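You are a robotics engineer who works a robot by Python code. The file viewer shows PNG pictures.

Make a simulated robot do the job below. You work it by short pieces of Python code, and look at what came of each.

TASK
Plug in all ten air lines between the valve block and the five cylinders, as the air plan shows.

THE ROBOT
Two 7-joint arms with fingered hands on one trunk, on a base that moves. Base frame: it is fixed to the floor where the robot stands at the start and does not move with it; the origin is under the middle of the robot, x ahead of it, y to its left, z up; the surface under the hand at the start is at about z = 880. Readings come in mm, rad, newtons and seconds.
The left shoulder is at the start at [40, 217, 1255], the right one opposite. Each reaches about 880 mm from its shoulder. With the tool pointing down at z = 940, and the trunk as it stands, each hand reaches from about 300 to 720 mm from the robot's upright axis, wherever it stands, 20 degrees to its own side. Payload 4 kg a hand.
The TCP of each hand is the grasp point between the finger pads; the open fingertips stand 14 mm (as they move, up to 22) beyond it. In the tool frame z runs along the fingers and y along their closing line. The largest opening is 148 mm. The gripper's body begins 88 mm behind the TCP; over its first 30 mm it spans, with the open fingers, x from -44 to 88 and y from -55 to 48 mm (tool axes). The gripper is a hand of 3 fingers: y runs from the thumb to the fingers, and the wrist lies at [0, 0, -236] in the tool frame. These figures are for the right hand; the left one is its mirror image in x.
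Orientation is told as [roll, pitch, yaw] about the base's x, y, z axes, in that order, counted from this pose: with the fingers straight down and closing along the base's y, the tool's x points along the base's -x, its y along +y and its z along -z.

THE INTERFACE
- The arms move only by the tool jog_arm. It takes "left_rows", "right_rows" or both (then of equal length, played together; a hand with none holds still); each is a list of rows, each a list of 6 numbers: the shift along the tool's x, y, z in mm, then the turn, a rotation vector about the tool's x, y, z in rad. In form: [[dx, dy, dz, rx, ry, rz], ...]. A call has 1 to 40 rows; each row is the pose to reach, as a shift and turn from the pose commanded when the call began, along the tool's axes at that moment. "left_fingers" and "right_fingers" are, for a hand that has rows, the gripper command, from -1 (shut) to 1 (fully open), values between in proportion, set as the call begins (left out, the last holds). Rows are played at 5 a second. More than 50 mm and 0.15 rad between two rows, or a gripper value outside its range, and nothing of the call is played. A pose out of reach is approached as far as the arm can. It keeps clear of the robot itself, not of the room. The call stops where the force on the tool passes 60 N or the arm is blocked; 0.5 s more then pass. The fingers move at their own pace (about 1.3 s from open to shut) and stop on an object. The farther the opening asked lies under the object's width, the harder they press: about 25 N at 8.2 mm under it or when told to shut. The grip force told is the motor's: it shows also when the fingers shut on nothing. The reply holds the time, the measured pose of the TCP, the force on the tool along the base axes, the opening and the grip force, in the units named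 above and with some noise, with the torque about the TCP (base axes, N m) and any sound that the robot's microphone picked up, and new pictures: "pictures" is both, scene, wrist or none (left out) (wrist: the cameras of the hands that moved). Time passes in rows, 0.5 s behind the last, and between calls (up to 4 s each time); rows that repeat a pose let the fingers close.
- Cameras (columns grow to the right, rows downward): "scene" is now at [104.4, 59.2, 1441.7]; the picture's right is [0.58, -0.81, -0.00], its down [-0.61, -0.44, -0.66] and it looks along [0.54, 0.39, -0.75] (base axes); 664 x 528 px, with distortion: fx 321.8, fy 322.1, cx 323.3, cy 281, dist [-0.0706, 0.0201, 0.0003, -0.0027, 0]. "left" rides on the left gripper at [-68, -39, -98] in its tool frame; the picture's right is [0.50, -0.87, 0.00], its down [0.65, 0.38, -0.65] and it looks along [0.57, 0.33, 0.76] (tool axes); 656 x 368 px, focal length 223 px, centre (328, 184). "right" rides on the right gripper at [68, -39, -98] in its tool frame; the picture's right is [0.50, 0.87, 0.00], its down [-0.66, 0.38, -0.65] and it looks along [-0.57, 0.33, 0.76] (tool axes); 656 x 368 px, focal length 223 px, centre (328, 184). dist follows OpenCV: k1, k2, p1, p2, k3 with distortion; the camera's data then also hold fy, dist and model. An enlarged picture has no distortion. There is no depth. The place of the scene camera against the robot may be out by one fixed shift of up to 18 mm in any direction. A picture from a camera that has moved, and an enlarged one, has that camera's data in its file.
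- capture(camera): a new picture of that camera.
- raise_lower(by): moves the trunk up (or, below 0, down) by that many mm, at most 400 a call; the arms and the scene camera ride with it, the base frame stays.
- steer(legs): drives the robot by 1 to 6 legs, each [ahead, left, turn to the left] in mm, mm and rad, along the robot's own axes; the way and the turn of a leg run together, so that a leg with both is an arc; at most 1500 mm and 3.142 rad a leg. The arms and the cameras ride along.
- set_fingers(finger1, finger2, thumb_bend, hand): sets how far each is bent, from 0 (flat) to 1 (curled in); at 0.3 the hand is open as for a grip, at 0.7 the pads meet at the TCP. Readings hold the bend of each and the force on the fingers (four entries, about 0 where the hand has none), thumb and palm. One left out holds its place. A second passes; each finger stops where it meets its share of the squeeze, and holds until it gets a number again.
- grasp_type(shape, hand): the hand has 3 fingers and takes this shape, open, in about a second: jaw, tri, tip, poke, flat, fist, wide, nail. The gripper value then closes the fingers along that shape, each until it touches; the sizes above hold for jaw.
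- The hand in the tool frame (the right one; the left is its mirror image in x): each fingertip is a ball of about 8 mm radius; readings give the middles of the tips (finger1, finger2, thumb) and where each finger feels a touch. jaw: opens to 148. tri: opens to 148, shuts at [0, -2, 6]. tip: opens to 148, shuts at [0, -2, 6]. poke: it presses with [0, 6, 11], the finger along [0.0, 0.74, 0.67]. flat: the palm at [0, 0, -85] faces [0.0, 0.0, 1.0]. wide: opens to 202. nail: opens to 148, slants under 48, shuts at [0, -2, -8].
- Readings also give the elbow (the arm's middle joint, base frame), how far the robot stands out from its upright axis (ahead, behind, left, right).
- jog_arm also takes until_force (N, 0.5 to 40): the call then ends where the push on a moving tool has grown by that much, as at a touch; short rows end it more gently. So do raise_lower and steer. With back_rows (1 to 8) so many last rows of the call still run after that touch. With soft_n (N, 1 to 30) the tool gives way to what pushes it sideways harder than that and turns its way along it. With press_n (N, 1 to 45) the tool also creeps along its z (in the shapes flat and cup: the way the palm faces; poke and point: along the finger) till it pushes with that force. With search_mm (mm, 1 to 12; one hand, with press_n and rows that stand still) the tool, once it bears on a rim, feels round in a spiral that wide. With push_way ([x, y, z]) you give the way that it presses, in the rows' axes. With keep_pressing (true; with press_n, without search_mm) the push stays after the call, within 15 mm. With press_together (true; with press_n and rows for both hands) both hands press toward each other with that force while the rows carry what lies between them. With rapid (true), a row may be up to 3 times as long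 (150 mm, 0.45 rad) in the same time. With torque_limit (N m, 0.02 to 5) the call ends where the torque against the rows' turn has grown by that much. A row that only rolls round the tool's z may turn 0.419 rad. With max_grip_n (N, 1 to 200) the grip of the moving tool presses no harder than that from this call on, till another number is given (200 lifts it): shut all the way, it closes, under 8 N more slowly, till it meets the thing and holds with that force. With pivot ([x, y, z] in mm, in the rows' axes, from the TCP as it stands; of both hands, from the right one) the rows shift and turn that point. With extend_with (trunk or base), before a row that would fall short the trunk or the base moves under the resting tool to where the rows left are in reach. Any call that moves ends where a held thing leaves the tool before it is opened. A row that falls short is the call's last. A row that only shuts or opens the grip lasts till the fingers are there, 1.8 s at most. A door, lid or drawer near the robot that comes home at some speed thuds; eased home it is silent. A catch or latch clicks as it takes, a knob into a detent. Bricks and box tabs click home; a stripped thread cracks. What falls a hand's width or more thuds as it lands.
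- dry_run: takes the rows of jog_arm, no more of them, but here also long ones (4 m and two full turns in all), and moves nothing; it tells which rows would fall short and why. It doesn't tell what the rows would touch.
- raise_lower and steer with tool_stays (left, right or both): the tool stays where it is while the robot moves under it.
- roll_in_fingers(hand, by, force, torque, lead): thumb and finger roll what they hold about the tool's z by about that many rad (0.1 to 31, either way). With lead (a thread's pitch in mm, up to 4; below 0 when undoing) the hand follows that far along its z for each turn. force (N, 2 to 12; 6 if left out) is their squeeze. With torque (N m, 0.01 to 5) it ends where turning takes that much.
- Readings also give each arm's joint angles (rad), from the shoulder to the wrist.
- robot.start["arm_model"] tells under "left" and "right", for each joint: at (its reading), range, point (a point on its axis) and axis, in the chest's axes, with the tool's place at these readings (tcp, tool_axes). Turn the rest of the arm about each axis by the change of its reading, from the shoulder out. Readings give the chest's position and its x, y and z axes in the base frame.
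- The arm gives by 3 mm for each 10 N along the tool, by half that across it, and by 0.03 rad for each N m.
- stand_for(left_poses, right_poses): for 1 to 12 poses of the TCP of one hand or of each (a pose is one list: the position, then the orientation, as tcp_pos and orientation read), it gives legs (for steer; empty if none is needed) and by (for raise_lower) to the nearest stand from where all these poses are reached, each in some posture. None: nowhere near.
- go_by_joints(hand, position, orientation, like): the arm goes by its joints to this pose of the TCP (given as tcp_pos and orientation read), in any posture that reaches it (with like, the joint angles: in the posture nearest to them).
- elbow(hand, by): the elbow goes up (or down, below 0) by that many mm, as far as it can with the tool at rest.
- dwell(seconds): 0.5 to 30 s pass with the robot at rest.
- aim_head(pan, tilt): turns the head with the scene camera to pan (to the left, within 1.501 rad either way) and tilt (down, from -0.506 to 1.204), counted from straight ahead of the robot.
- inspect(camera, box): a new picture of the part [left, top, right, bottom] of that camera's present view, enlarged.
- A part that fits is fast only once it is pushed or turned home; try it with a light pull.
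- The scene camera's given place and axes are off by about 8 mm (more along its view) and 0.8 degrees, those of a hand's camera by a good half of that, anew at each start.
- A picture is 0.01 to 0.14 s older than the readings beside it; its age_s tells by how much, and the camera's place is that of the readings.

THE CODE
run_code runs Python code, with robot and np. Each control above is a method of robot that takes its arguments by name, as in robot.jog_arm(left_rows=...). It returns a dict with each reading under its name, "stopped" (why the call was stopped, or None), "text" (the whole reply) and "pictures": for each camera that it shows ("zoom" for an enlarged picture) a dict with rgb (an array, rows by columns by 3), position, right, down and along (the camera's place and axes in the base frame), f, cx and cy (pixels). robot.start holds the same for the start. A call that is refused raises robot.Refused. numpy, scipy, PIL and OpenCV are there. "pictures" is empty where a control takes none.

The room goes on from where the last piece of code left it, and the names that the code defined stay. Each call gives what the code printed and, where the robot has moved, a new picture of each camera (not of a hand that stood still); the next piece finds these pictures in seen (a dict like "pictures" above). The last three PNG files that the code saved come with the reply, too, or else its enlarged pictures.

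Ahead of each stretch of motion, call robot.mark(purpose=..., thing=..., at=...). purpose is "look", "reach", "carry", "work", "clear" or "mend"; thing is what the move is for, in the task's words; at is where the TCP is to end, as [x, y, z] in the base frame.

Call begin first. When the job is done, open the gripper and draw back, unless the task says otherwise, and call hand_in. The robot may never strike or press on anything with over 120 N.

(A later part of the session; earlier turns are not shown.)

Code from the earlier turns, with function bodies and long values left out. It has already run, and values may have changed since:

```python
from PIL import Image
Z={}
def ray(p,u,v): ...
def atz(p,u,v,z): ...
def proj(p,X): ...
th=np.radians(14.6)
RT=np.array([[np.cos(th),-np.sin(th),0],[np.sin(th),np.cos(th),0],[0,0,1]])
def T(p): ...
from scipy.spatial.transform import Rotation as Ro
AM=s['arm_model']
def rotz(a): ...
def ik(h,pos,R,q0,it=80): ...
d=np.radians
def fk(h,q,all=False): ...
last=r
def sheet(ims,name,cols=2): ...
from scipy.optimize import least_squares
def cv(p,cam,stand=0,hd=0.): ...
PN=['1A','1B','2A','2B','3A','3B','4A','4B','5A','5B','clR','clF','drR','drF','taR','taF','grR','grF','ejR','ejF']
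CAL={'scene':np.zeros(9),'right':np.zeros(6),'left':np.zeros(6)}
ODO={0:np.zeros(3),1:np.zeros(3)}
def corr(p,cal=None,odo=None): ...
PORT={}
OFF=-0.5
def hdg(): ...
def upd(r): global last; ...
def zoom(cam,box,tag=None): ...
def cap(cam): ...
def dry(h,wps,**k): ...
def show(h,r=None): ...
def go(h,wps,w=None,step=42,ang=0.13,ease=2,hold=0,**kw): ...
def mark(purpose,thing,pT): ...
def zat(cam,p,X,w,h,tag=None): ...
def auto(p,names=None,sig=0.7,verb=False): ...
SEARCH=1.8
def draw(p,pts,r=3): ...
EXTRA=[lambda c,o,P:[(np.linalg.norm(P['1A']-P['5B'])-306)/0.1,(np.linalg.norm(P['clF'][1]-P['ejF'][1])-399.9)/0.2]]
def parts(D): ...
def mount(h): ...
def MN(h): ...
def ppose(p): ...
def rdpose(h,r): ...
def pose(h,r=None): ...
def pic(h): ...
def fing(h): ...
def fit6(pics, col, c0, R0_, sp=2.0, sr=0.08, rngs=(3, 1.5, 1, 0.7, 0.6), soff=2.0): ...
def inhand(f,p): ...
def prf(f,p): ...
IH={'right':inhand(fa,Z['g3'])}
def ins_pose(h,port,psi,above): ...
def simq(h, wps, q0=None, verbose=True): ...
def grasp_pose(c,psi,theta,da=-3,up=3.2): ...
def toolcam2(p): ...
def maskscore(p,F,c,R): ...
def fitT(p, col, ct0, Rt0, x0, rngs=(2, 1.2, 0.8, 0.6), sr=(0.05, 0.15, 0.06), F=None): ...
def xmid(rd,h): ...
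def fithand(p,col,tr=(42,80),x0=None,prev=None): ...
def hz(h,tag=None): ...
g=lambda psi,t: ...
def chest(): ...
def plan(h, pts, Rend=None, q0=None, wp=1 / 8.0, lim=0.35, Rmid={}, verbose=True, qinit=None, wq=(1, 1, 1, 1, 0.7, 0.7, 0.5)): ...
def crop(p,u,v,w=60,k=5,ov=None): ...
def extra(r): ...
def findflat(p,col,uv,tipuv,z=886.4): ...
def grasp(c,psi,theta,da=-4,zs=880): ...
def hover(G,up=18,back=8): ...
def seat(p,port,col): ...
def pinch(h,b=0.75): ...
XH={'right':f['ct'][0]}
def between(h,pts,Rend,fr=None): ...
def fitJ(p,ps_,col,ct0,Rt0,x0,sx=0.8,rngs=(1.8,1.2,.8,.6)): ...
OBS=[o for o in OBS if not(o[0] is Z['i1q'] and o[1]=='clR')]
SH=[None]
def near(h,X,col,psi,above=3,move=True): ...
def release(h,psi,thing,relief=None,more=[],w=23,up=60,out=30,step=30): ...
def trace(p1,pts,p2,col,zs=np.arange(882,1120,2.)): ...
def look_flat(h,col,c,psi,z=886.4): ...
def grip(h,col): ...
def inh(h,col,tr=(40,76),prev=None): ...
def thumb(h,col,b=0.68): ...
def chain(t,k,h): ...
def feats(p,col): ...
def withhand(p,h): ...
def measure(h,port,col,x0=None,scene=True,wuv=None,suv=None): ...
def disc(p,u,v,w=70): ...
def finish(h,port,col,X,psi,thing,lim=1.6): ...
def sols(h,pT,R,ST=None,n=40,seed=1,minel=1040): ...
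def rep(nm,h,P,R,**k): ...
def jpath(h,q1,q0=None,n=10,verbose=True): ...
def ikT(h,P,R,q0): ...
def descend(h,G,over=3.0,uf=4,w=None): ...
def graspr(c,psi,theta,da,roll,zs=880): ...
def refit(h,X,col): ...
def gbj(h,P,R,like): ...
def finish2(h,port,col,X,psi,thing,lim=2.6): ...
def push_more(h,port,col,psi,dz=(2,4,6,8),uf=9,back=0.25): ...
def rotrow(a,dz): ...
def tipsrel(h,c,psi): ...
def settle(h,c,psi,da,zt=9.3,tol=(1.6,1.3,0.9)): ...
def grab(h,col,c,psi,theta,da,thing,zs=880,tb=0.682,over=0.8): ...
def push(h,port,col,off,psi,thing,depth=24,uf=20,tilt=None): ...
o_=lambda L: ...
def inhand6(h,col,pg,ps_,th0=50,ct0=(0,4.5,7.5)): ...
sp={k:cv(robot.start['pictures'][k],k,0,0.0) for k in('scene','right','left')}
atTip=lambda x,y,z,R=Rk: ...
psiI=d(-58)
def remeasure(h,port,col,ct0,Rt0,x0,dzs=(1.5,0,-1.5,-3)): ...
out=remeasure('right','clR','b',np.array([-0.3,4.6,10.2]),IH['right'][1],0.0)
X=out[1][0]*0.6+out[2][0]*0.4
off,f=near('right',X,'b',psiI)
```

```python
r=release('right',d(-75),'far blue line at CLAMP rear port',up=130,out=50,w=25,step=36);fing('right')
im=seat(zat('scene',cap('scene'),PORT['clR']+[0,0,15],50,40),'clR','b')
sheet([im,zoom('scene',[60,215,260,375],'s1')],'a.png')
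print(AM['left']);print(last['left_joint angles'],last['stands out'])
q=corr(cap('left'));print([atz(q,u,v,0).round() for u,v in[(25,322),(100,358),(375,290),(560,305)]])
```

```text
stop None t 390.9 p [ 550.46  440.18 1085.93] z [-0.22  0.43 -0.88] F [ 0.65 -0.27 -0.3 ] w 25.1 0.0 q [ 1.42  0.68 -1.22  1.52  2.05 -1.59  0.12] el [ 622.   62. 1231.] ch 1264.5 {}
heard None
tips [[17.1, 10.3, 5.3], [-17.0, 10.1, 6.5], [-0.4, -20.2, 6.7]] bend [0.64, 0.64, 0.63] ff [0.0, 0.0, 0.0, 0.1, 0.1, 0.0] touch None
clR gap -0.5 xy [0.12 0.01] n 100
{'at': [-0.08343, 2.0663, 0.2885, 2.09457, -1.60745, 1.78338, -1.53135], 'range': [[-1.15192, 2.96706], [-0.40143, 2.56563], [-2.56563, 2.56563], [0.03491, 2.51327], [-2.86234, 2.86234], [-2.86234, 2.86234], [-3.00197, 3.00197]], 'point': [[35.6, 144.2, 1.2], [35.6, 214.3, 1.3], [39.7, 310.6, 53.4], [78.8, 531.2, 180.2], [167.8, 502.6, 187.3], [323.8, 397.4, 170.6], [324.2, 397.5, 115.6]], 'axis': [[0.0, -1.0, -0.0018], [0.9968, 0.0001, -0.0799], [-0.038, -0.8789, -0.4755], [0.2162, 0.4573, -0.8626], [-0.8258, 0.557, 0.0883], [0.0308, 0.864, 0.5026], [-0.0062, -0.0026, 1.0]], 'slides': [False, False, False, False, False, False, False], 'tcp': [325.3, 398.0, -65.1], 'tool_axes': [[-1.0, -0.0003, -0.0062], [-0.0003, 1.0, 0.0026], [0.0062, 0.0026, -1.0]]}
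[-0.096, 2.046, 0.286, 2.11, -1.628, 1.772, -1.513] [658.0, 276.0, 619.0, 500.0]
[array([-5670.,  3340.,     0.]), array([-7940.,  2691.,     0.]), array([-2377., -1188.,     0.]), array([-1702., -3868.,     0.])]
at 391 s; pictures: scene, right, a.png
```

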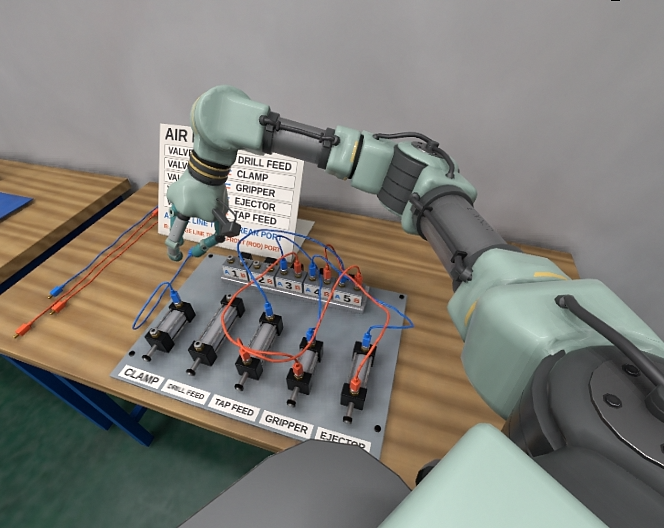

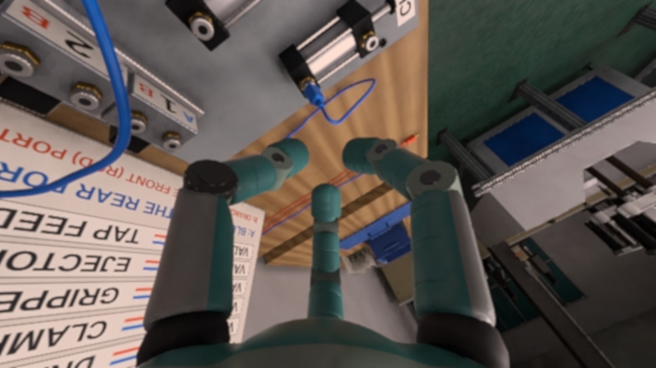

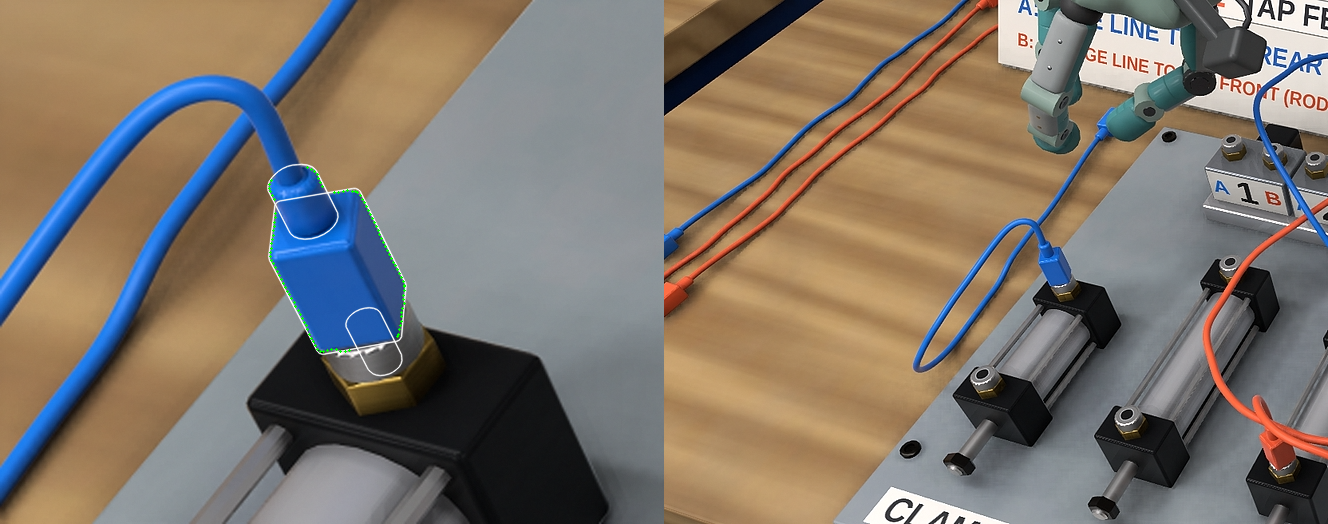

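```python
M_=np.diag([1.,-1,1]);Mx=np.diag([-1.,1,1])
for q in ([0.5,1.2,-0.5,1.5,2.3,-1.7,-0.6],[1.2,1.1,-1.3,1.3,-1.6,1.6,1.3]):
    pr,Rr=fk('right',np.array(q));pl,Rl=fk('left',np.array(q));print(M_@pr,pl,Ro.from_matrix((M_@Rr@Mx).T@Rl).as_rotvec())
def solsL(pT,R,ST,n=24,seed=1,minel=1060,h='left'):
    X,Y,hd,zc=ST;C=rotz(hd);pos=C.T@(np.array(pT)-[X,Y,zc]);Rl=C.T@R;rg=np.array(AM[h]['range']);rs=np.random.RandomState(seed);out={1:None,-1:None}
    for i in range(n):
        q0=np.array([rs.uniform(0,2),rs.uniform(.6,1.8),rs.uniform(-2.3,.3),rs.uniform(.8,2.2),rs.uniform(-2.7,2.7),rs.uniform(-2.2,2.2),rs.uniform(-2.5,2.5)])
        q,ok=ik(h,pos,Rl,q0,50)
        if ok:
            el=C@fk(h,q,True)[2][3]+[X,Y,zc];m=min((q-rg[:,0]).min(),(rg[:,1]-q).min());s=int(np.sign(q[5]))
            if el[2]>minel and q[2]<0.8 and (out[s] is None or m>out[s][0]): out[s]=(m,q,el)
    return out
t=d(55);a=np.array([0,-np.cos(t),np.sin(t)]);u=np.array([0,-np.sin(t),-np.cos(t)]);IH['left']=(np.array([0,4.2,9.6]),np.stack([a,np.cross(u,a),u],1))
tasks=[('o5N',grasp([475,812,886],d(176),d(49))),('o4N',grasp([397,836,886],d(178),d(49))),('b5N',grasp([514,863,886],d(178),d(49))),('clF35',ins_pose('left','clF',d(35),5)),('drF35',ins_pose('left','drF',d(35),5)),('drR50',ins_pose('left','drR',d(50),5)),('2B',ins_pose('left','2B',d(50),5)),('1A',ins_pose('left','1A',d(50),5)),('b1',grasp([715,615,886],d(0),d(49))),('far',grasp([690,780,886],d(45),d(49)))]
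for ST in [(85,640,d(-54),1266),(85,600,d(-45),1266)]:
    print(ST)
    for nm,(P_,R_) in tasks:
        o=solsL(P_,R_,ST);print(nm,*[('| %+d m %.2f %s el%d'%(s,v[0],v[1],v[2][2]) if v else '| %+d none'%s) for s,v in o.items()])
```

```text
[ 433.27  429.46 -321.59] [ 433.38  426.21 -320.18] [0. 0. 0.]
[ 504.32  377.67 -288.33] [ 504.42  374.09 -287.09] [0. 0. 0.]
(85, 640, np.float64(-0.9424777960769379), 1266)
o5N | +1 m 0.12 [ 0.88  1.67 -1.75  1.87 -1.44  1.51 -2.89] el1268 | -1 m 0.28 [ 0.83  1.67 -1.71  1.87  2.58 -1.5   1.13] el1269
o4N | +1 m 0.29 [ 1.09  1.79 -2.09  2.11 -1.49  1.3  -2.71] el1278 | -1 m 0.41 [ 0.71  1.76 -1.79  2.11  2.4  -1.19  1.07] el1292
b5N | +1 m 0.00 [-1.15  2.13 -0.61  1.66 -0.29  1.14  2.52] el1319 | -1 m 0.17 [ 0.81  1.7  -1.74  1.66  2.7  -1.61  0.96] el1277
clF35 | +1 m 0.27 [ 0.36  1.1  -0.42  2.24 -2.01  1.65  1.88] el1111 | -1 m 0.27 [ 0.7   1.26 -0.9   2.24  2.07 -1.32 -0.42] el1177
drF35 | +1 m 0.49 [ 1.12  1.02 -1.31  2.03 -1.79  1.26  2.08] el1181 | -1 m 0.49 [ 0.77  0.91 -0.81  2.03  2.06 -1.62 -0.21] el1110
drR50 | +1 m 0.76 [ 0.88  1.05 -0.91  1.76 -1.87  1.45  1.92] el1153 | -1 m 0.75 [ 0.76  0.99 -0.71  1.76  2.09 -1.59 -0.32] el1127
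2B | +1 m 1.13 [ 1.24  0.9  -1.27  1.16 -1.65  1.5   1.51] el1196 | -1 m 0.67 [ 1.01  0.81 -0.77  1.16  2.19 -1.8  -0.58] el1145
1A | +1 m 1.10 [ 1.14  1.17 -1.23  1.41 -1.57  1.47  1.49] el1206 | -1 m 0.57 [ 0.78  1.05 -0.62  1.41  2.29 -1.79 -0.6 ] el1145
b1 | +1 m 0.31 [ 0.12  1.12 -0.63  2.21  2.54  2.05  1.08] el1098 | -1 m 0.31 [ 0.5   1.24 -1.13  2.21  0.84 -2.01 -0.47] el1148
far | +1 m 0.23 [ 0.18  1.32 -0.81  2.17  2.63  2.56  1.5 ] el1162 | -1 m 0.35 [ 0.91  1.38 -1.66  2.17  1.5  -2.33  0.44] el1205
(85, 600, np.float64(-0.7853981633974483), 1266)
o5N | +1 m 0.04 [ 0.44  1.56 -1.19  1.79 -1.6   1.72 -2.96] el1244 | -1 m 0.27 [-0.28  1.55 -0.45  1.79  2.59 -1.74  1.25] el1240
o4N | +1 m 0.21 [ 0.9   1.69 -1.82  2.04 -1.55  1.44 -2.79] el1270 | -1 m 0.44 [ 0.77  1.68 -1.71  2.04  2.42 -1.42  1.16] el1272
b5N | +1 none | -1 m 0.18 [ 0.9   1.59 -1.68  1.58  2.69 -1.83  1.07] el1250
clF35 | +1 m 0.31 [ 0.79  1.15 -0.96  2.2  -1.84  1.45  1.86] el1159 | -1 m 0.31 [ 0.58  1.06 -0.67  2.2   2.17 -1.66 -0.34] el1118
drF35 | +1 m 0.51 [ 0.88  0.83 -0.94  2.   -2.03  1.64  1.89] el1112 | -1 m 0.51 [ 0.9   0.84 -0.97  2.    2.1  -1.62 -0.27] el1117
drR50 | +1 m 0.80 [ 0.99  0.94 -1.02  1.71 -1.87  1.5   1.84] el1151 | -1 m 0.74 [ 0.86  0.88 -0.81  1.71  2.12 -1.65 -0.36] el1122
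2B | +1 m 1.06 [ 1.29  0.75 -1.31  1.09 -1.66  1.56  1.43] el1195 | -1 m 0.63 [ 1.11  0.69 -0.91  1.09  2.23 -1.8  -0.64] el1153
1A | +1 m 1.17 [ 1.21  1.02 -1.28  1.34 -1.62  1.55  1.41] el1199 | -1 m 0.57 [ 0.9   0.9  -0.69  1.34  2.3  -1.91 -0.59] el1135
b1 | +1 m 0.30 [ 0.22  1.03 -0.66  2.17  2.56  1.97  0.96] el1074 | -1 m 0.34 [ 0.35  1.1  -0.86  2.17  0.74 -1.95 -0.78] el1100
far | +1 m 0.25 [ 0.25  1.21 -0.77  2.12  2.46  2.61  1.23] el1128 | -1 m 0.39 [ 0.75  1.29 -1.39  2.12  1.44 -2.4   0.28] el1176
at 391 s; pictures: none, as the robot has not moved
```

```python
p=zoom('scene',[0,0,664,528],'full');Image.fromarray(np.asarray(p['rgb'],dtype=np.uint8)).save('a.png');print(p['rgb'].shape);print(last['text'])
```

```text
(524, 664, 3)
clock: 390.9
left_tcp_pos: [-184.9, 507.3, 1184.3]
left_orientation: [-0.002, 0.002, 1.207]
left_ft_force: [-0.1, 0.6, 0.2]
left_wrist_torque: [0.02, -0.01, 0.02]
left_grip_width: 148.0
left_gripper_force: 0.0
left_shape: jaw
left_bend: [0.3, 0.3, 0.3]
left_finger forces: [0.1, 0.1, 0.0, 0.0, 0.1, 0.0]
left_fingertips: [[-70.7, 41.2, 6.7], [71.4, 40.7, 6.3], [0.2, -82.0, 6.8]]
left_joint angles: [-0.096, 2.046, 0.286, 2.11, -1.628, 1.772, -1.513]
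left_elbow: [-400.3, 325.4, 1432.9]
right_tcp_pos: [422.6, 564.8, 1086.8]
right_orientation: [0.502, -0.036, 0.79]
right_ft_force: [0.7, -0.1, -0.3]
right_wrist_torque: [-0.01, -0.01, 0.0]
right_grip_width: 25.1
right_gripper_force: 0.0
right_shape: jaw
right_bend: [0.64, 0.64, 0.63]
right_finger forces: [0.0, 0.0, 0.0, 0.1, 0.1, 0.0]
right_fingertips: [[17.1, 10.3, 5.3], [-17.0, 10.1, 6.5], [-0.4, -20.2, 6.7]]
right_joint angles: [1.424, 0.675, -1.222, 1.525, 2.049, -1.595, 0.122]
right_elbow: [586.7, 216.4, 1231.0]
right joints allow a turn about the tool's z of: [3.665, -3.316]
trunk travel left (down, up): [-438.0, 68.0]
robot x, y, heading: [71.8, 51.4, 1.206]
stands out: [658.0, 276.0, 619.0, 500.0]
chest position: [71.0, 56.4, 1264.5]
chest axes: [[0.3575, 0.9339, -0.0038], [-0.9339, 0.3575, -0.0007], [0.0007, 0.0038, 1.0]]
head pan, tilt: [-0.658, 0.799]
at 391 s; pictures: a.png
```

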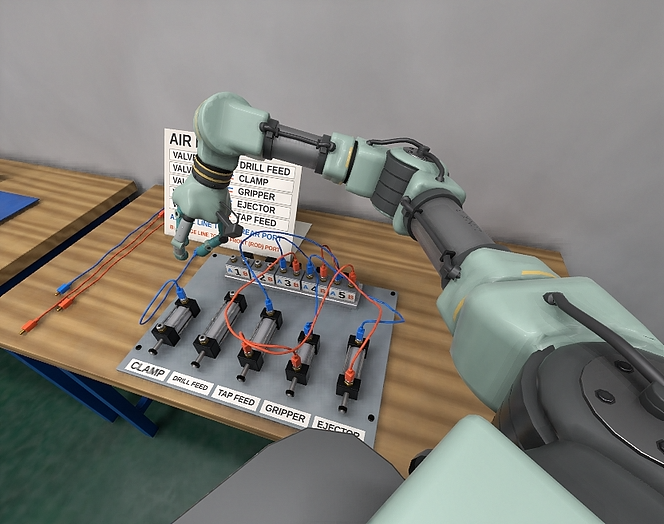

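```python
zoom('right',[0,0,656,368],'R25full');zoom('right',[275,112,385,212],'R25c');zoom('right',[220,100,440,368],'R25m')
zoom('left',[0,0,656,368],'L148full0')
a=np.asarray(Z['R25full']['rgb'],np.uint8);b=np.asarray(Z['L148full0']['rgb'],np.uint8);print(a.shape,b.shape,Z['R25m']['rgb'].shape)
Image.fromarray(np.vstack([a,b])).save('a.png')
P,R=pose('right');print(P,R)
W=[(P+[-10,-15,60],R),(P+[-50,-70,135],R)]
dry('right',W);simq('right',W)
```

```text
(368, 656, 3) (368, 656, 3) (368, 656, 3)
[ 550.46  440.18 1085.93] [[-0.86 -0.46 -0.22]
 [-0.51  0.75  0.43]
 [-0.04  0.48 -0.88]]
6 every row is in reach
right fingertips at the last pose, as now bent (base frame): [[372.0, 481.0, 1221.0], [396.0, 505.0, 1222.0], [403.0, 475.0, 1207.0]]
True [ 1.45  0.67 -1.22  1.51  2.07 -1.61  0.13] [ 624.   67. 1237.]
True [ 1.5   0.68 -1.23  1.54  2.12 -1.65  0.18] [ 625.   65. 1254.]
True [ 1.58  0.7  -1.24  1.59  2.2  -1.7   0.26] [ 628.   56. 1277.]
True [ 1.65  0.73 -1.25  1.68  2.27 -1.74  0.35] [ 631.   43. 1298.]
True [ 1.7   0.76 -1.25  1.74  2.31 -1.75  0.41] [ 633.   32. 1311.]
True [ 1.72  0.78 -1.25  1.78  2.33 -1.76  0.44] [ 634.   26. 1316.]
at 391 s; pictures: scene, a.png
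```

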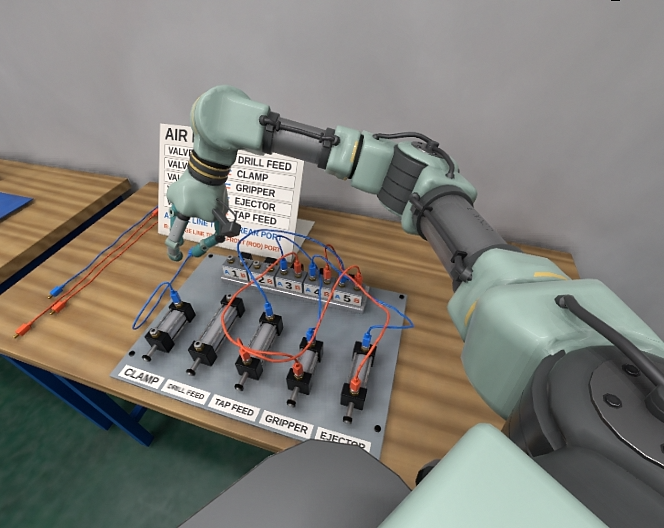

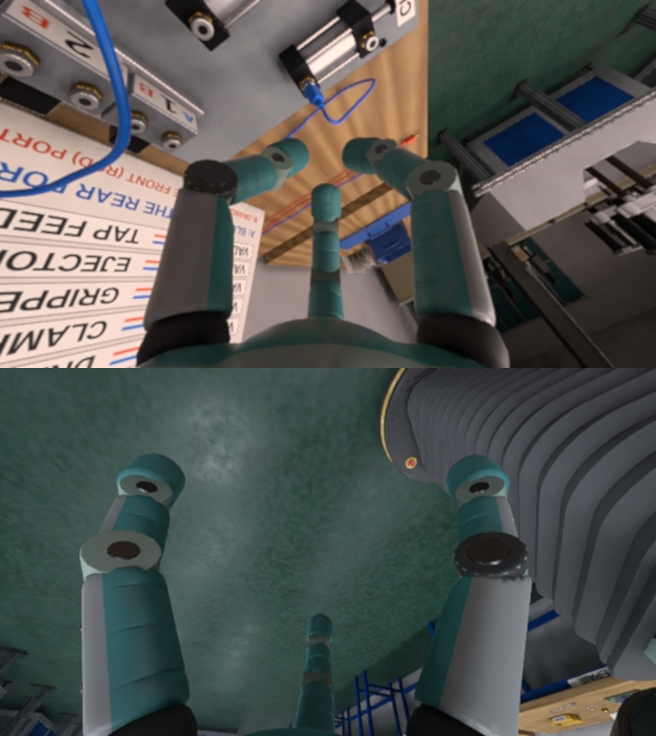

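```python
P,R=pose('right')
W=[(P+[-10,-15,60],R),(P+[-50,-70,140],R)]
mark('clear','blue line at the clamp rear port',W[-1][0])
go('right',W,w=148);fing('right')
zoom('right',[0,0,656,368],'R148full')
a=np.asarray(Z['R148full']['rgb'],np.uint8);b=np.asarray(Z['L148full0']['rgb'],np.uint8)[:,::-1]
Image.fromarray(np.vstack([a,b])).save('a.png')
```

```text
stop None t 392.9 p [ 500.75  368.28 1228.89] z [-0.22  0.43 -0.88] F [ 0.31 -0.39  0.  ] w 147.3 0.1 q [ 1.75  0.79 -1.26  1.78  2.36 -1.77  0.44] el [ 633.   21. 1325.] ch 1264.5 {}
tips [[70.7, 41.0, 6.5], [-70.8, 41.1, 5.6], [-0.1, -82.1, 6.1]] bend [0.3, 0.3, 0.3] ff [0.1, 0.0, 0.0, 0.0, 0.0, 0.0] touch None
at 393 s; pictures: scene, right, a.png
```

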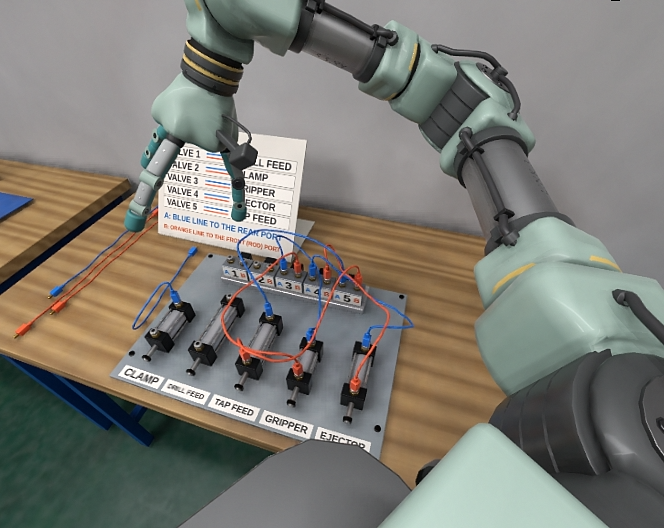

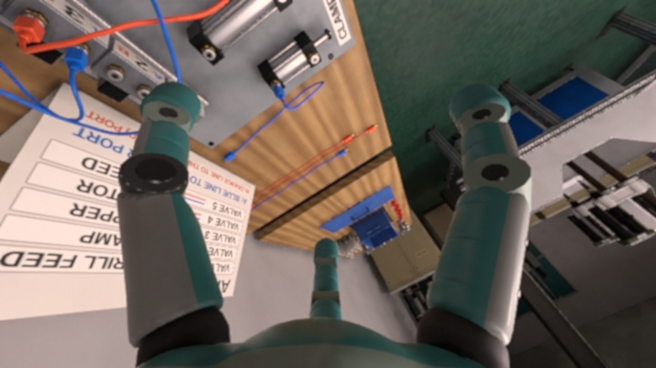

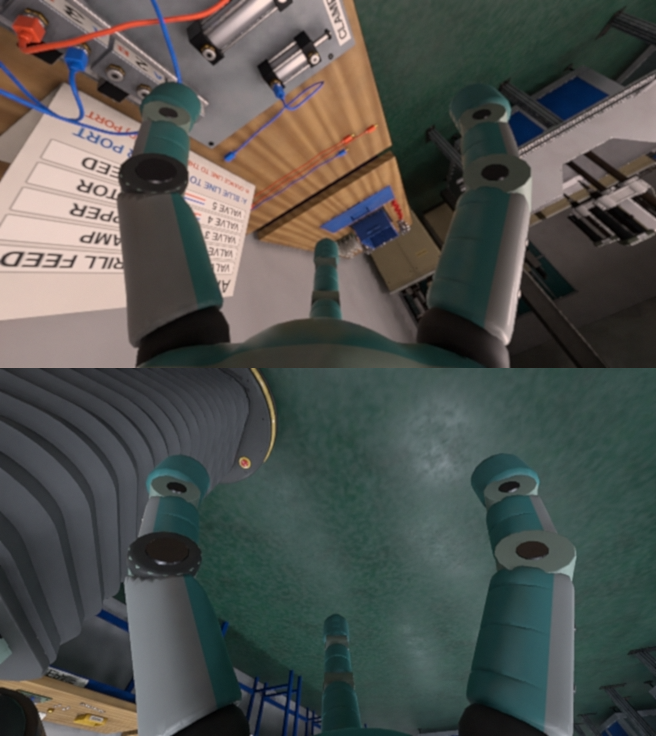

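```python
FR={'tA':(170,113),'mA':(153,172),'tB':(484,114),'mB':(496,172),'far':(326,262),'bA':(180,320),'bB':(468,322),'farb':(326,305)}
FL={'tA':(656-176,119),'mA':(656-166,183),'tB':(656-511,118),'mB':(656-532,182),'far':(656-337,270),'bA':(656-196,345),'bB':(656-520,345),'farb':(656-339,315)}
ims=[]
for k in FR:
    for h,F_ in(('right',FR),('left',FL)):
        u,v=F_[k];t=min(v-31,368-62);zoom(h,[u-55,t,u+55,t+62],h[0]+k)
def two(k): return np.hstack([np.asarray(Z['r'+k]['rgb'],np.uint8),np.asarray(Z['l'+k]['rgb'],np.uint8)[:,::-1]])
print(Z['rtA']['rgb'].shape,Z['rtA']['f'])
Image.fromarray(np.vstack([two(k) for k in['tA','mA','tB']])).save('a.png');Image.fromarray(np.vstack([two(k) for k in['mB','far','farb']])).save('b.png')
```

```text
(368, 656, 3) 1325.8
at 393 s; pictures: a.png, b.png
```

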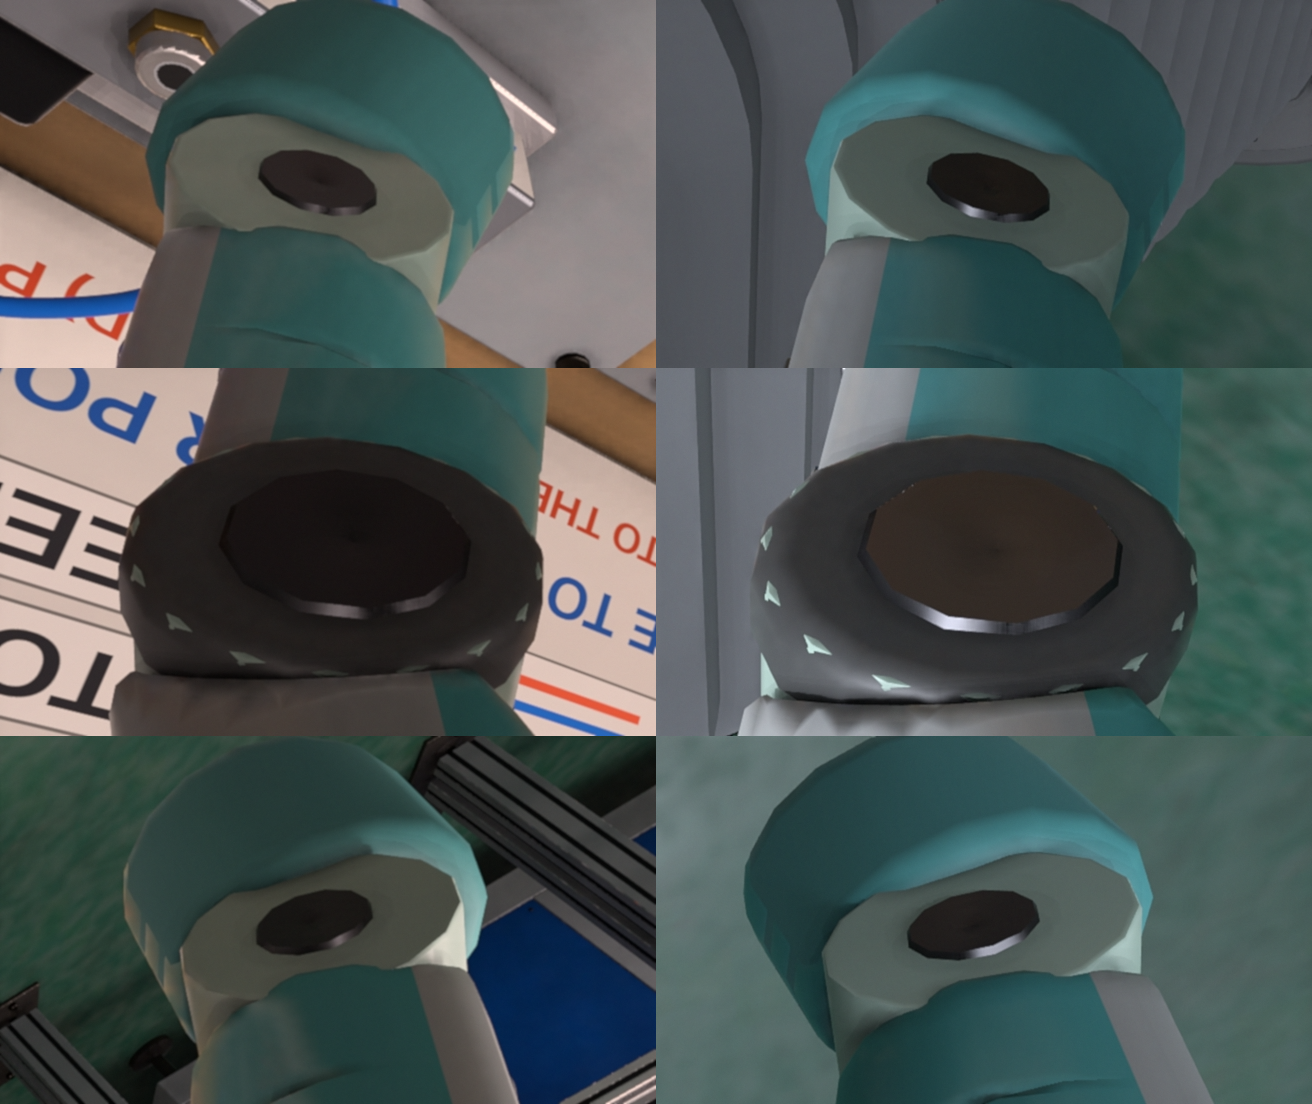

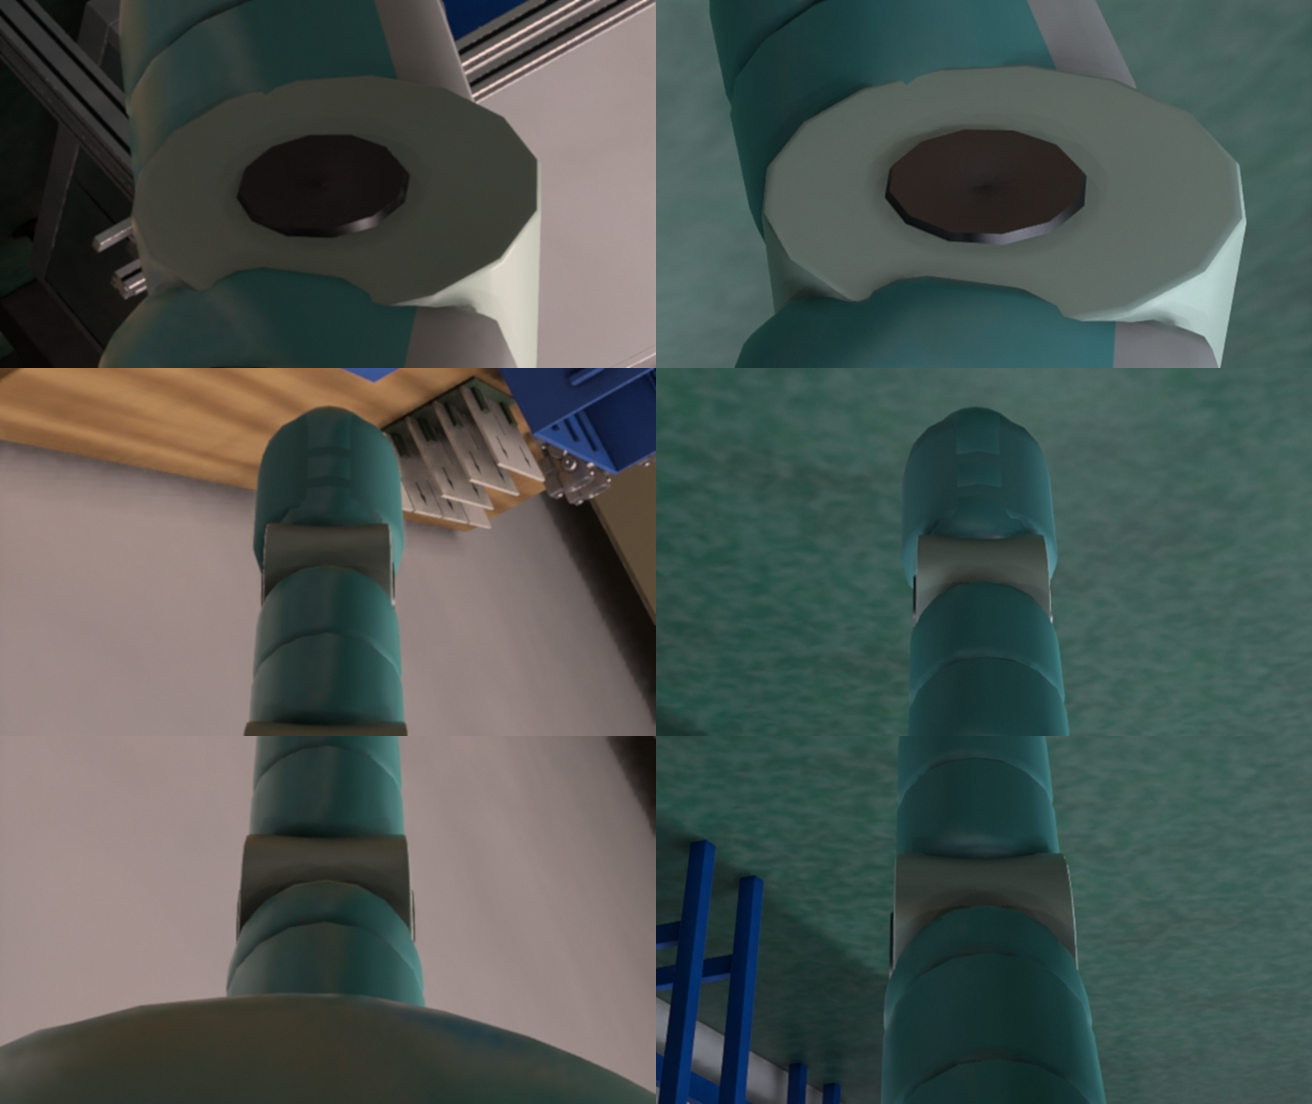

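```python
def toolray(p,u,v,cal=None):
    P,R=ppose(p);o,dd=ray(corr(p,cal),u-OFF,v-OFF);return R.T@(o-P),R.T@dd
cor={'tA':((318,183),(332.5,187.5)),'mA':((345,175.5),(335,184)),'tB':((314.5,185.5),(317.5,189)),'mB':((323.5,186),(330,186))}
P3={}
for k,(r_,l_) in cor.items():
    o,dd=toolray(Z['r'+k],*r_)
    n=np.array([1.,0,0]) if k[1]=='A' else np.array([.5,-.866,0]);w=(9.3 if k[0]=='t' else 11.3)+(0.6 if k=='mA' else 0)
    t=(w-o@n)/(dd@n);X=o+t*dd;rad=np.array([0,-1.,0]) if k[1]=='A' else np.array([.866,.5,0]);P3[k]=X;print(k,X,'r',X@rad,'dist',t)
o,dd=toolray(Z['rfar'],329,39);c=np.array([-70.9,41,6.]);t=(c-o)@dd;print('tip miss',np.linalg.norm(o+t*dd-c),t,o+t*dd,o);P3['f0']=o+t*dd
for k,tag,uv,j in(('f1','rfar',(327,157),'tB'),('f2','rfarb',(326,101),'mB')):
    o,dd=toolray(Z[tag],*uv);r_=P3[j]@[.866,.5,0];c=np.array([-.866*r_,.5*r_,P3[j][2]]);t=(c-o)@dd;print(k,'miss',np.linalg.norm(o+t*dd-c),t,o+t*dd);P3[k]=o+t*dd
print('widths',123*((P3['f1']-o)@(ppose(Z['rfar'])[1].T@Z['rfar']['along']))/1325.8,162*((P3['f2']-o)@(ppose(Z['rfarb'])[1].T@Z['rfarb']['along']))/1325.8)
print(OFF, EXTRA)
```

```text
tA [  9.3  -78.26 -17.37] r 78.2578233861633 dist 112.36049113963185
mA [ 11.9  -66.01 -49.88] r 66.00618325416998 dist 84.0406727516078
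tB [ 71.59  30.59 -16.5 ] r 77.28880384939247 dist 113.17148627900964
mB [ 62.32  22.93 -49.36] r 65.43237924442892 dist 85.1300907436165
tip miss 8.307509057388916 198.36454404349146 [-67.05  38.01  12.72] [  72.57  -42.37 -103.01]
f1 miss 8.903144415260218 182.83544804817151 [-63.39  35.65  -8.9 ]
f2 miss 10.668657532294006 158.44192120099697 [-53.39  29.87 -39.62]
widths 16.106319625431894 17.44907230112035
-0.5 [<function <lambda> at 0x7f3e65b13d80>, <function <lambda> at 0x7f3e65b13240>, <function <lambda> at 0x7f3e65b29da0>]
at 393 s; pictures: none, as the robot has not moved
```

```python
for k,(r_,l_) in cor.items():
    o,dd=toolray(Z['r'+k],*r_)
    n=np.array([1.,0,0]) if k[1]=='A' else np.array([.5,-.866,0]);w=(8.7 if k[0]=='t' else 9.8)+(0.7 if k=='mA' else 0)
    t=(w-o@n)/(dd@n);P3[k]=o+t*dd
LF=[('l'+k,(656-cor[k][1][0],cor[k][1][1]),P3[k]*[-1,1,1]) for k in cor]+[('lfar',(656-319,39.5),P3['f0']*[-1,1,1]),('lfar',(656-326,169),P3['f1']*[-1,1,1]),('lfarb',(656-325,119),P3['f2']*[-1,1,1])]
def fres(cal):
    r=[]
    for tag,uv,X in LF:
        p=Z[tag];P,R=ppose(p);r.append(proj(corr(p,cal),P+R@X)[0]+OFF-uv)
    return np.array(r)
def rs(x): return np.r_[fres(dict(CAL,left=x)).ravel()/2.,x/np.r_[[.01]*3,[6]*3]]
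s=least_squares(rs,np.zeros(6),x_scale='jac');x=s.x;sd=np.sqrt(np.diag(np.linalg.inv(s.jac.T@s.jac)))
print(np.degrees(x[:3]),x[3:],'sd',np.degrees(sd[:3]),sd[3:]);print(fres(dict(CAL,left=x)));print('right',np.degrees(CAL['right'][:3]),CAL['right'][3:])
CAL['left']=x
p=sp['left'];print(p.keys(),p.get('stand'))
q=corr(cv(p,'left',0,0.) if not p.get('tf') else p,None,ODO);print({n:(proj(q,PORT[n])[0]+OFF).round(1) for n in PN})
Image.fromarray(np.asarray(p['rgb'],np.uint8)).resize((1312,736),Image.LANCZOS).save('a.png')
```

```text
[ 0.87 -0.05 -0.27] [ 6.78 -3.38 -2.18] sd [0.07 0.14 0.05] [0.3  0.12 0.07]
[[-5.75  3.4 ]
 [ 4.11 -0.43]
 [ 4.3   0.53]
 [-4.83 -0.49]
 [-0.33  0.81]
 [ 2.72 -2.8 ]
 [ 1.89 -2.69]]
right [-0.05  0.37 -0.1 ] [-0.41 -0.91 -7.39]
dict_keys(['position', 'right', 'down', 'along', 'f', 'cx', 'cy', 'age_s', 'rgb', 'cam', 'stand', 'hd', 'tf']) 0
{'1A': array([77.5, -0.9]), '1B': array([ 84.7, -29.2]), '2A': array([ 93. , -61.3]), '2B': array([102.4, -98. ]), '3A': array([ 113.3, -140.2]), '3B': array([ 126.1, -189.6]), '4A': array([ 141.1, -248. ]), '4B': array([ 159.2, -318.2]), '5A': array([ 181.3, -404.2]), '5B': array([ 209., -512.]), 'clR': array([189. , 114.4]), 'clF': array([233.9, 146.7]), 'drR': array([190.2,  38. ]), 'drF': array([269. , 107.5]), 'taR': array([247.3, -20.1]), 'taF': array([314.4,  56.7]), 'grR': array([334.5, -79.2]), 'grF': array([375.7, -11.3]), 'ejR': array([ 414.1, -247.2]), 'ejF': array([ 463. , -108.8])}
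at 393 s; pictures: a.png
```

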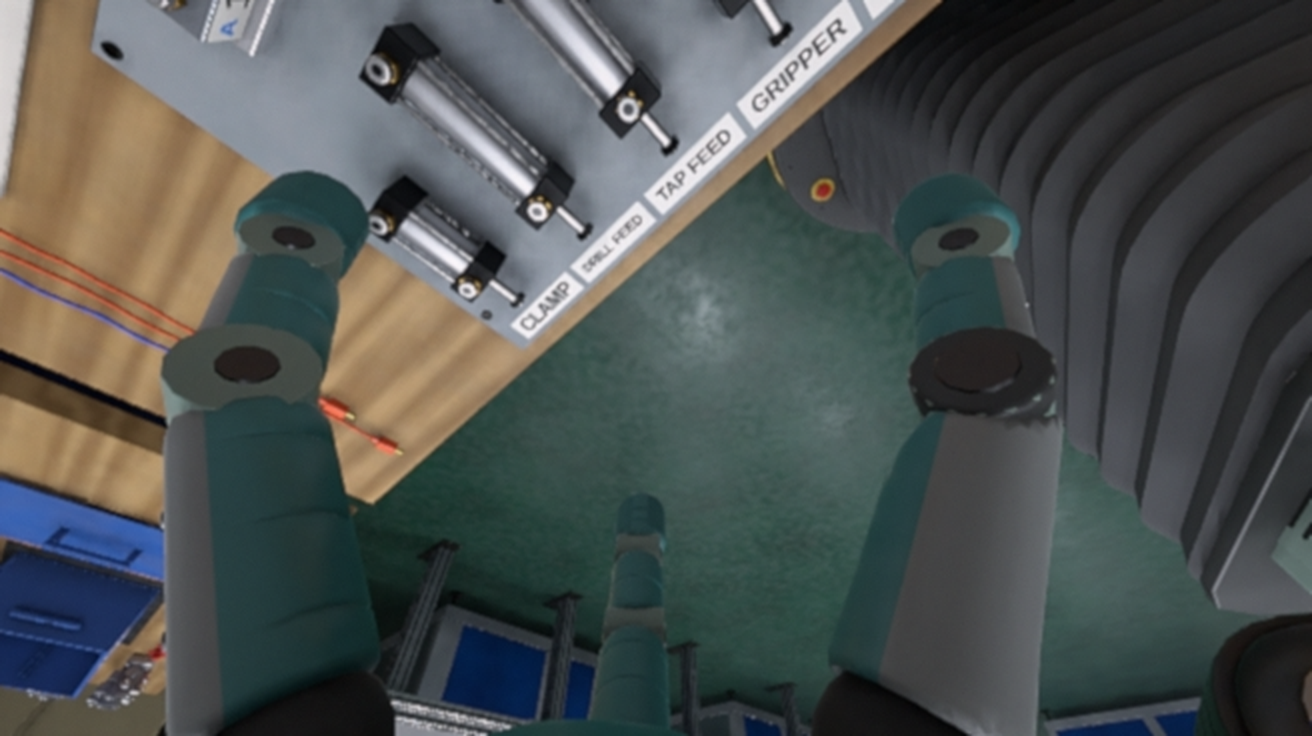

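```python
def legto(Tx,Ty,hdT):
    x,y,hh=last['robot x, y, heading'];tgt=RT@np.array([Tx,Ty,0.]);turn=hdT+th-hh
    D=rotz(-hh)@(tgt-[x,y,0]);v=rotz(-turn/2)@D/np.sinc(turn/2/np.pi);return [float(v[0]),float(v[1]),float(turn)]
print(legto(85,630,d(-52)))
ST=(85,630,d(-52),1264.5)
def insn(port,psi,above,h='left'): return ins_pose(h,port,d(psi),above)
tasks={'o5N':grasp([475,812,886.4],d(178),d(48)),'o4N':grasp([397,836,886.4],d(178),d(48)),'b5N':grasp([514,863,886.4],d(178),d(48)),
'clF':insn('clF',33,-8),'drF':insn('drF',33,-8),'drR':insn('drR',50,-8),'2B':insn('2B',49,-8),'1A':insn('1A',49,-8),'b1':grasp([715,615,886.4],d(0),d(48))}
for k,(P,R) in tasks.items():
    o=solsL(P,R,ST);print(k,*[('| %+d m %.2f %s el%d'%(s,v[0],v[1],v[2][2]) if v else '| %+d none'%s) for s,v in o.items()])
```

```text
[18.103790089432913, 693.813566655098, -1.8587531402458792]
o5N | +1 m 0.13 [ 0.86  1.67 -1.72  1.87 -1.45  1.52 -2.87] el1267 | -1 m 0.28 [ 0.83  1.67 -1.69  1.87  2.58 -1.51  1.15] el1268
o4N | +1 m 0.29 [ 1.05  1.78 -2.03  2.11 -1.52  1.32 -2.71] el1278 | -1 m 0.40 [ 0.06  1.77 -1.23  2.11  2.43 -1.06  0.95] el1309
b5N | +1 m 0.00 [-1.15  2.17 -0.6   1.67 -0.29  1.12  2.51] el1321 | -1 m 0.19 [ 0.82  1.7  -1.71  1.67  2.67 -1.63  0.98] el1274
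clF | +1 m 0.31 [ 0.51  1.15 -0.66  2.2  -1.92  1.52  1.85] el1132 | -1 m 0.31 [ 0.45  1.11 -0.57  2.2   2.12 -1.59 -0.37] el1119
drF | +1 m 0.52 [ 0.83  0.91 -0.92  1.99 -2.    1.57  1.91] el1115 | -1 m 0.52 [ 0.8   0.89 -0.87  1.99  2.07 -1.61 -0.29] el1107
drR | +1 m 0.77 [ 0.89  1.03 -0.96  1.74 -1.86  1.42  1.9 ] el1149 | -1 m 0.77 [ 0.75  0.96 -0.73  1.74  2.08 -1.59 -0.35] el1118
2B | +1 m 1.09 [ 1.24  0.86 -1.29  1.13 -1.64  1.51  1.46] el1189 | -1 m 0.66 [ 1.03  0.77 -0.81  1.12  2.2  -1.79 -0.64] el1141
1A | +1 m 1.14 [ 1.14  1.12 -1.25  1.38 -1.58  1.48  1.44] el1198 | -1 m 0.57 [ 0.81  1.01 -0.67  1.38  2.29 -1.79 -0.64] el1139
b1 | +1 m 0.31 [ 0.05  1.03 -0.46  2.2   2.53  2.05  0.93] el1069 | -1 m 0.31 [ 0.26  1.17 -0.79  2.2   0.81 -2.01 -0.65] el1114
at 393 s; pictures: none, as the robot has not moved
```

```python
leg=legto(85,630,d(-52))
mark('reach','orange air line on the left',[607,615,1184])
r=upd(robot.steer(legs=[leg]));print(r['stopped'],r['robot x, y, heading'],T(np.r_[r['robot x, y, heading'][:2],0]),np.degrees(hdg()),r.get('heard'))
STAND=2;ODO[2]=np.zeros(3)
r=upd(robot.aim_head(pan=0.76,tilt=0.8));print(r['head pan, tilt']);show('left');show('right')
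```

```text
None [-75.6, 622.3, -0.654] [ 83.7  621.26   0.  ] -52.07143980155584 None
[0.757, 0.799]
stop None t 399.9 p [ 606.08  607.54 1184.28] z [-0.  0. -1.] F [-0.24  0.27  0.2 ] w 148.0 0.2 q [-0.1   2.05  0.29  2.11 -1.63  1.77 -1.51] el [ 565.  889. 1435.] ch 1263.8 {}
stop None t 399.9 p [ 288.68  124.55 1227.92] z [ 0.47  0.09 -0.88] F [-0.08 -0.7   0.3 ] w 147.3 0.0 q [ 1.75  0.79 -1.26  1.78  2.36 -1.77  0.44] el [ -82.   96. 1325.] ch 1263.8 {}
at 400 s; pictures: scene, right, left
```

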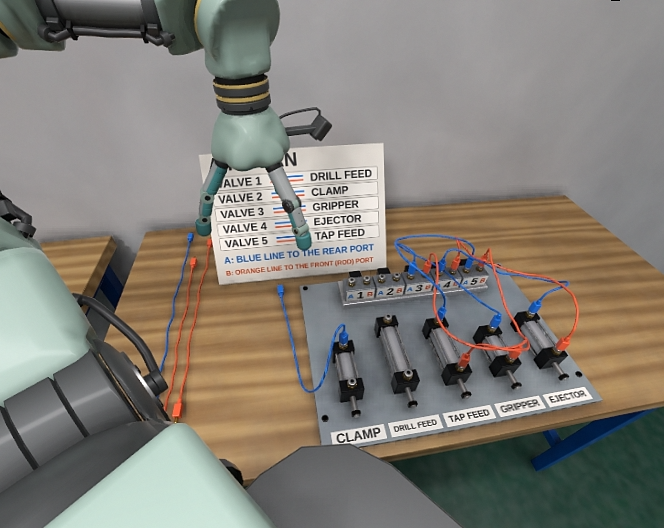

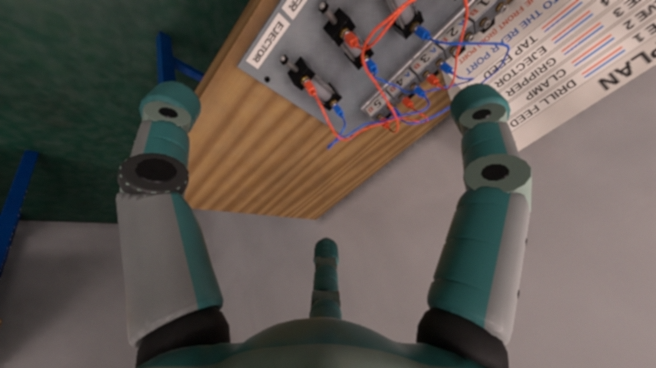

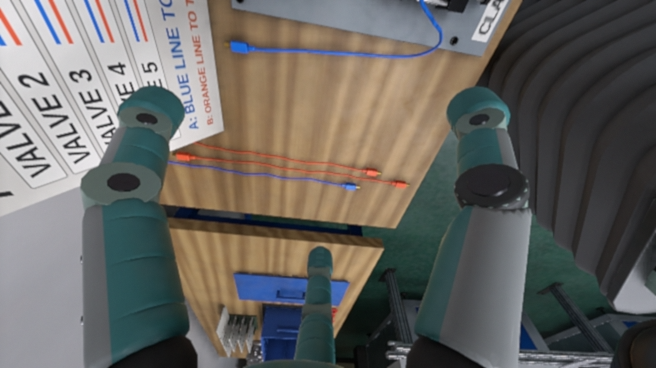

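```python
free=['1A','1B','2A','2B','clF','drR','drF']
ps=cap('scene');ims=[];new=[]
for nm,X in(('v',(PORT['1B']+PORT['2A'])/2),('drR',PORT['drR']),('drF',PORT['drF']),('clF',PORT['clF'])):
    p=zat('scene',ps,X,110,88,'s2'+nm);gt=auto(p,free,verb=True);new.append((p,gt))
    ims.append(draw(draw(p,{n:proj(corr(p),PORT[n])[0]+OFF for n in free}),{'':v for v in []}) if False else draw(p,gt))
sheet(ims,'a.png')
import dis
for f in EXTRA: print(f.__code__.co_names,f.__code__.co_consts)
print(SEARCH)
```

```text
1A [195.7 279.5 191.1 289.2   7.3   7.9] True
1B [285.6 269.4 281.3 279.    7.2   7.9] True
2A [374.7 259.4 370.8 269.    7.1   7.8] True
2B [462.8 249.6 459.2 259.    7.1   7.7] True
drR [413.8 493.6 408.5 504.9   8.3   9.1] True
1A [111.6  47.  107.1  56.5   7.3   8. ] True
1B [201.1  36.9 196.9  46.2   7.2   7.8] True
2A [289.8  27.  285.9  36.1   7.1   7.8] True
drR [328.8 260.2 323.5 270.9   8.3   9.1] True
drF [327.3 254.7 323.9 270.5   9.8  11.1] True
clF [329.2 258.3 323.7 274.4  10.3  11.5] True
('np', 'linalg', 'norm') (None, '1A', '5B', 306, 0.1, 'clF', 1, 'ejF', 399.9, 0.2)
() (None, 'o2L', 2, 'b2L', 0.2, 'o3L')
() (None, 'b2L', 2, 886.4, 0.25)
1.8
at 400 s; pictures: a.png
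```

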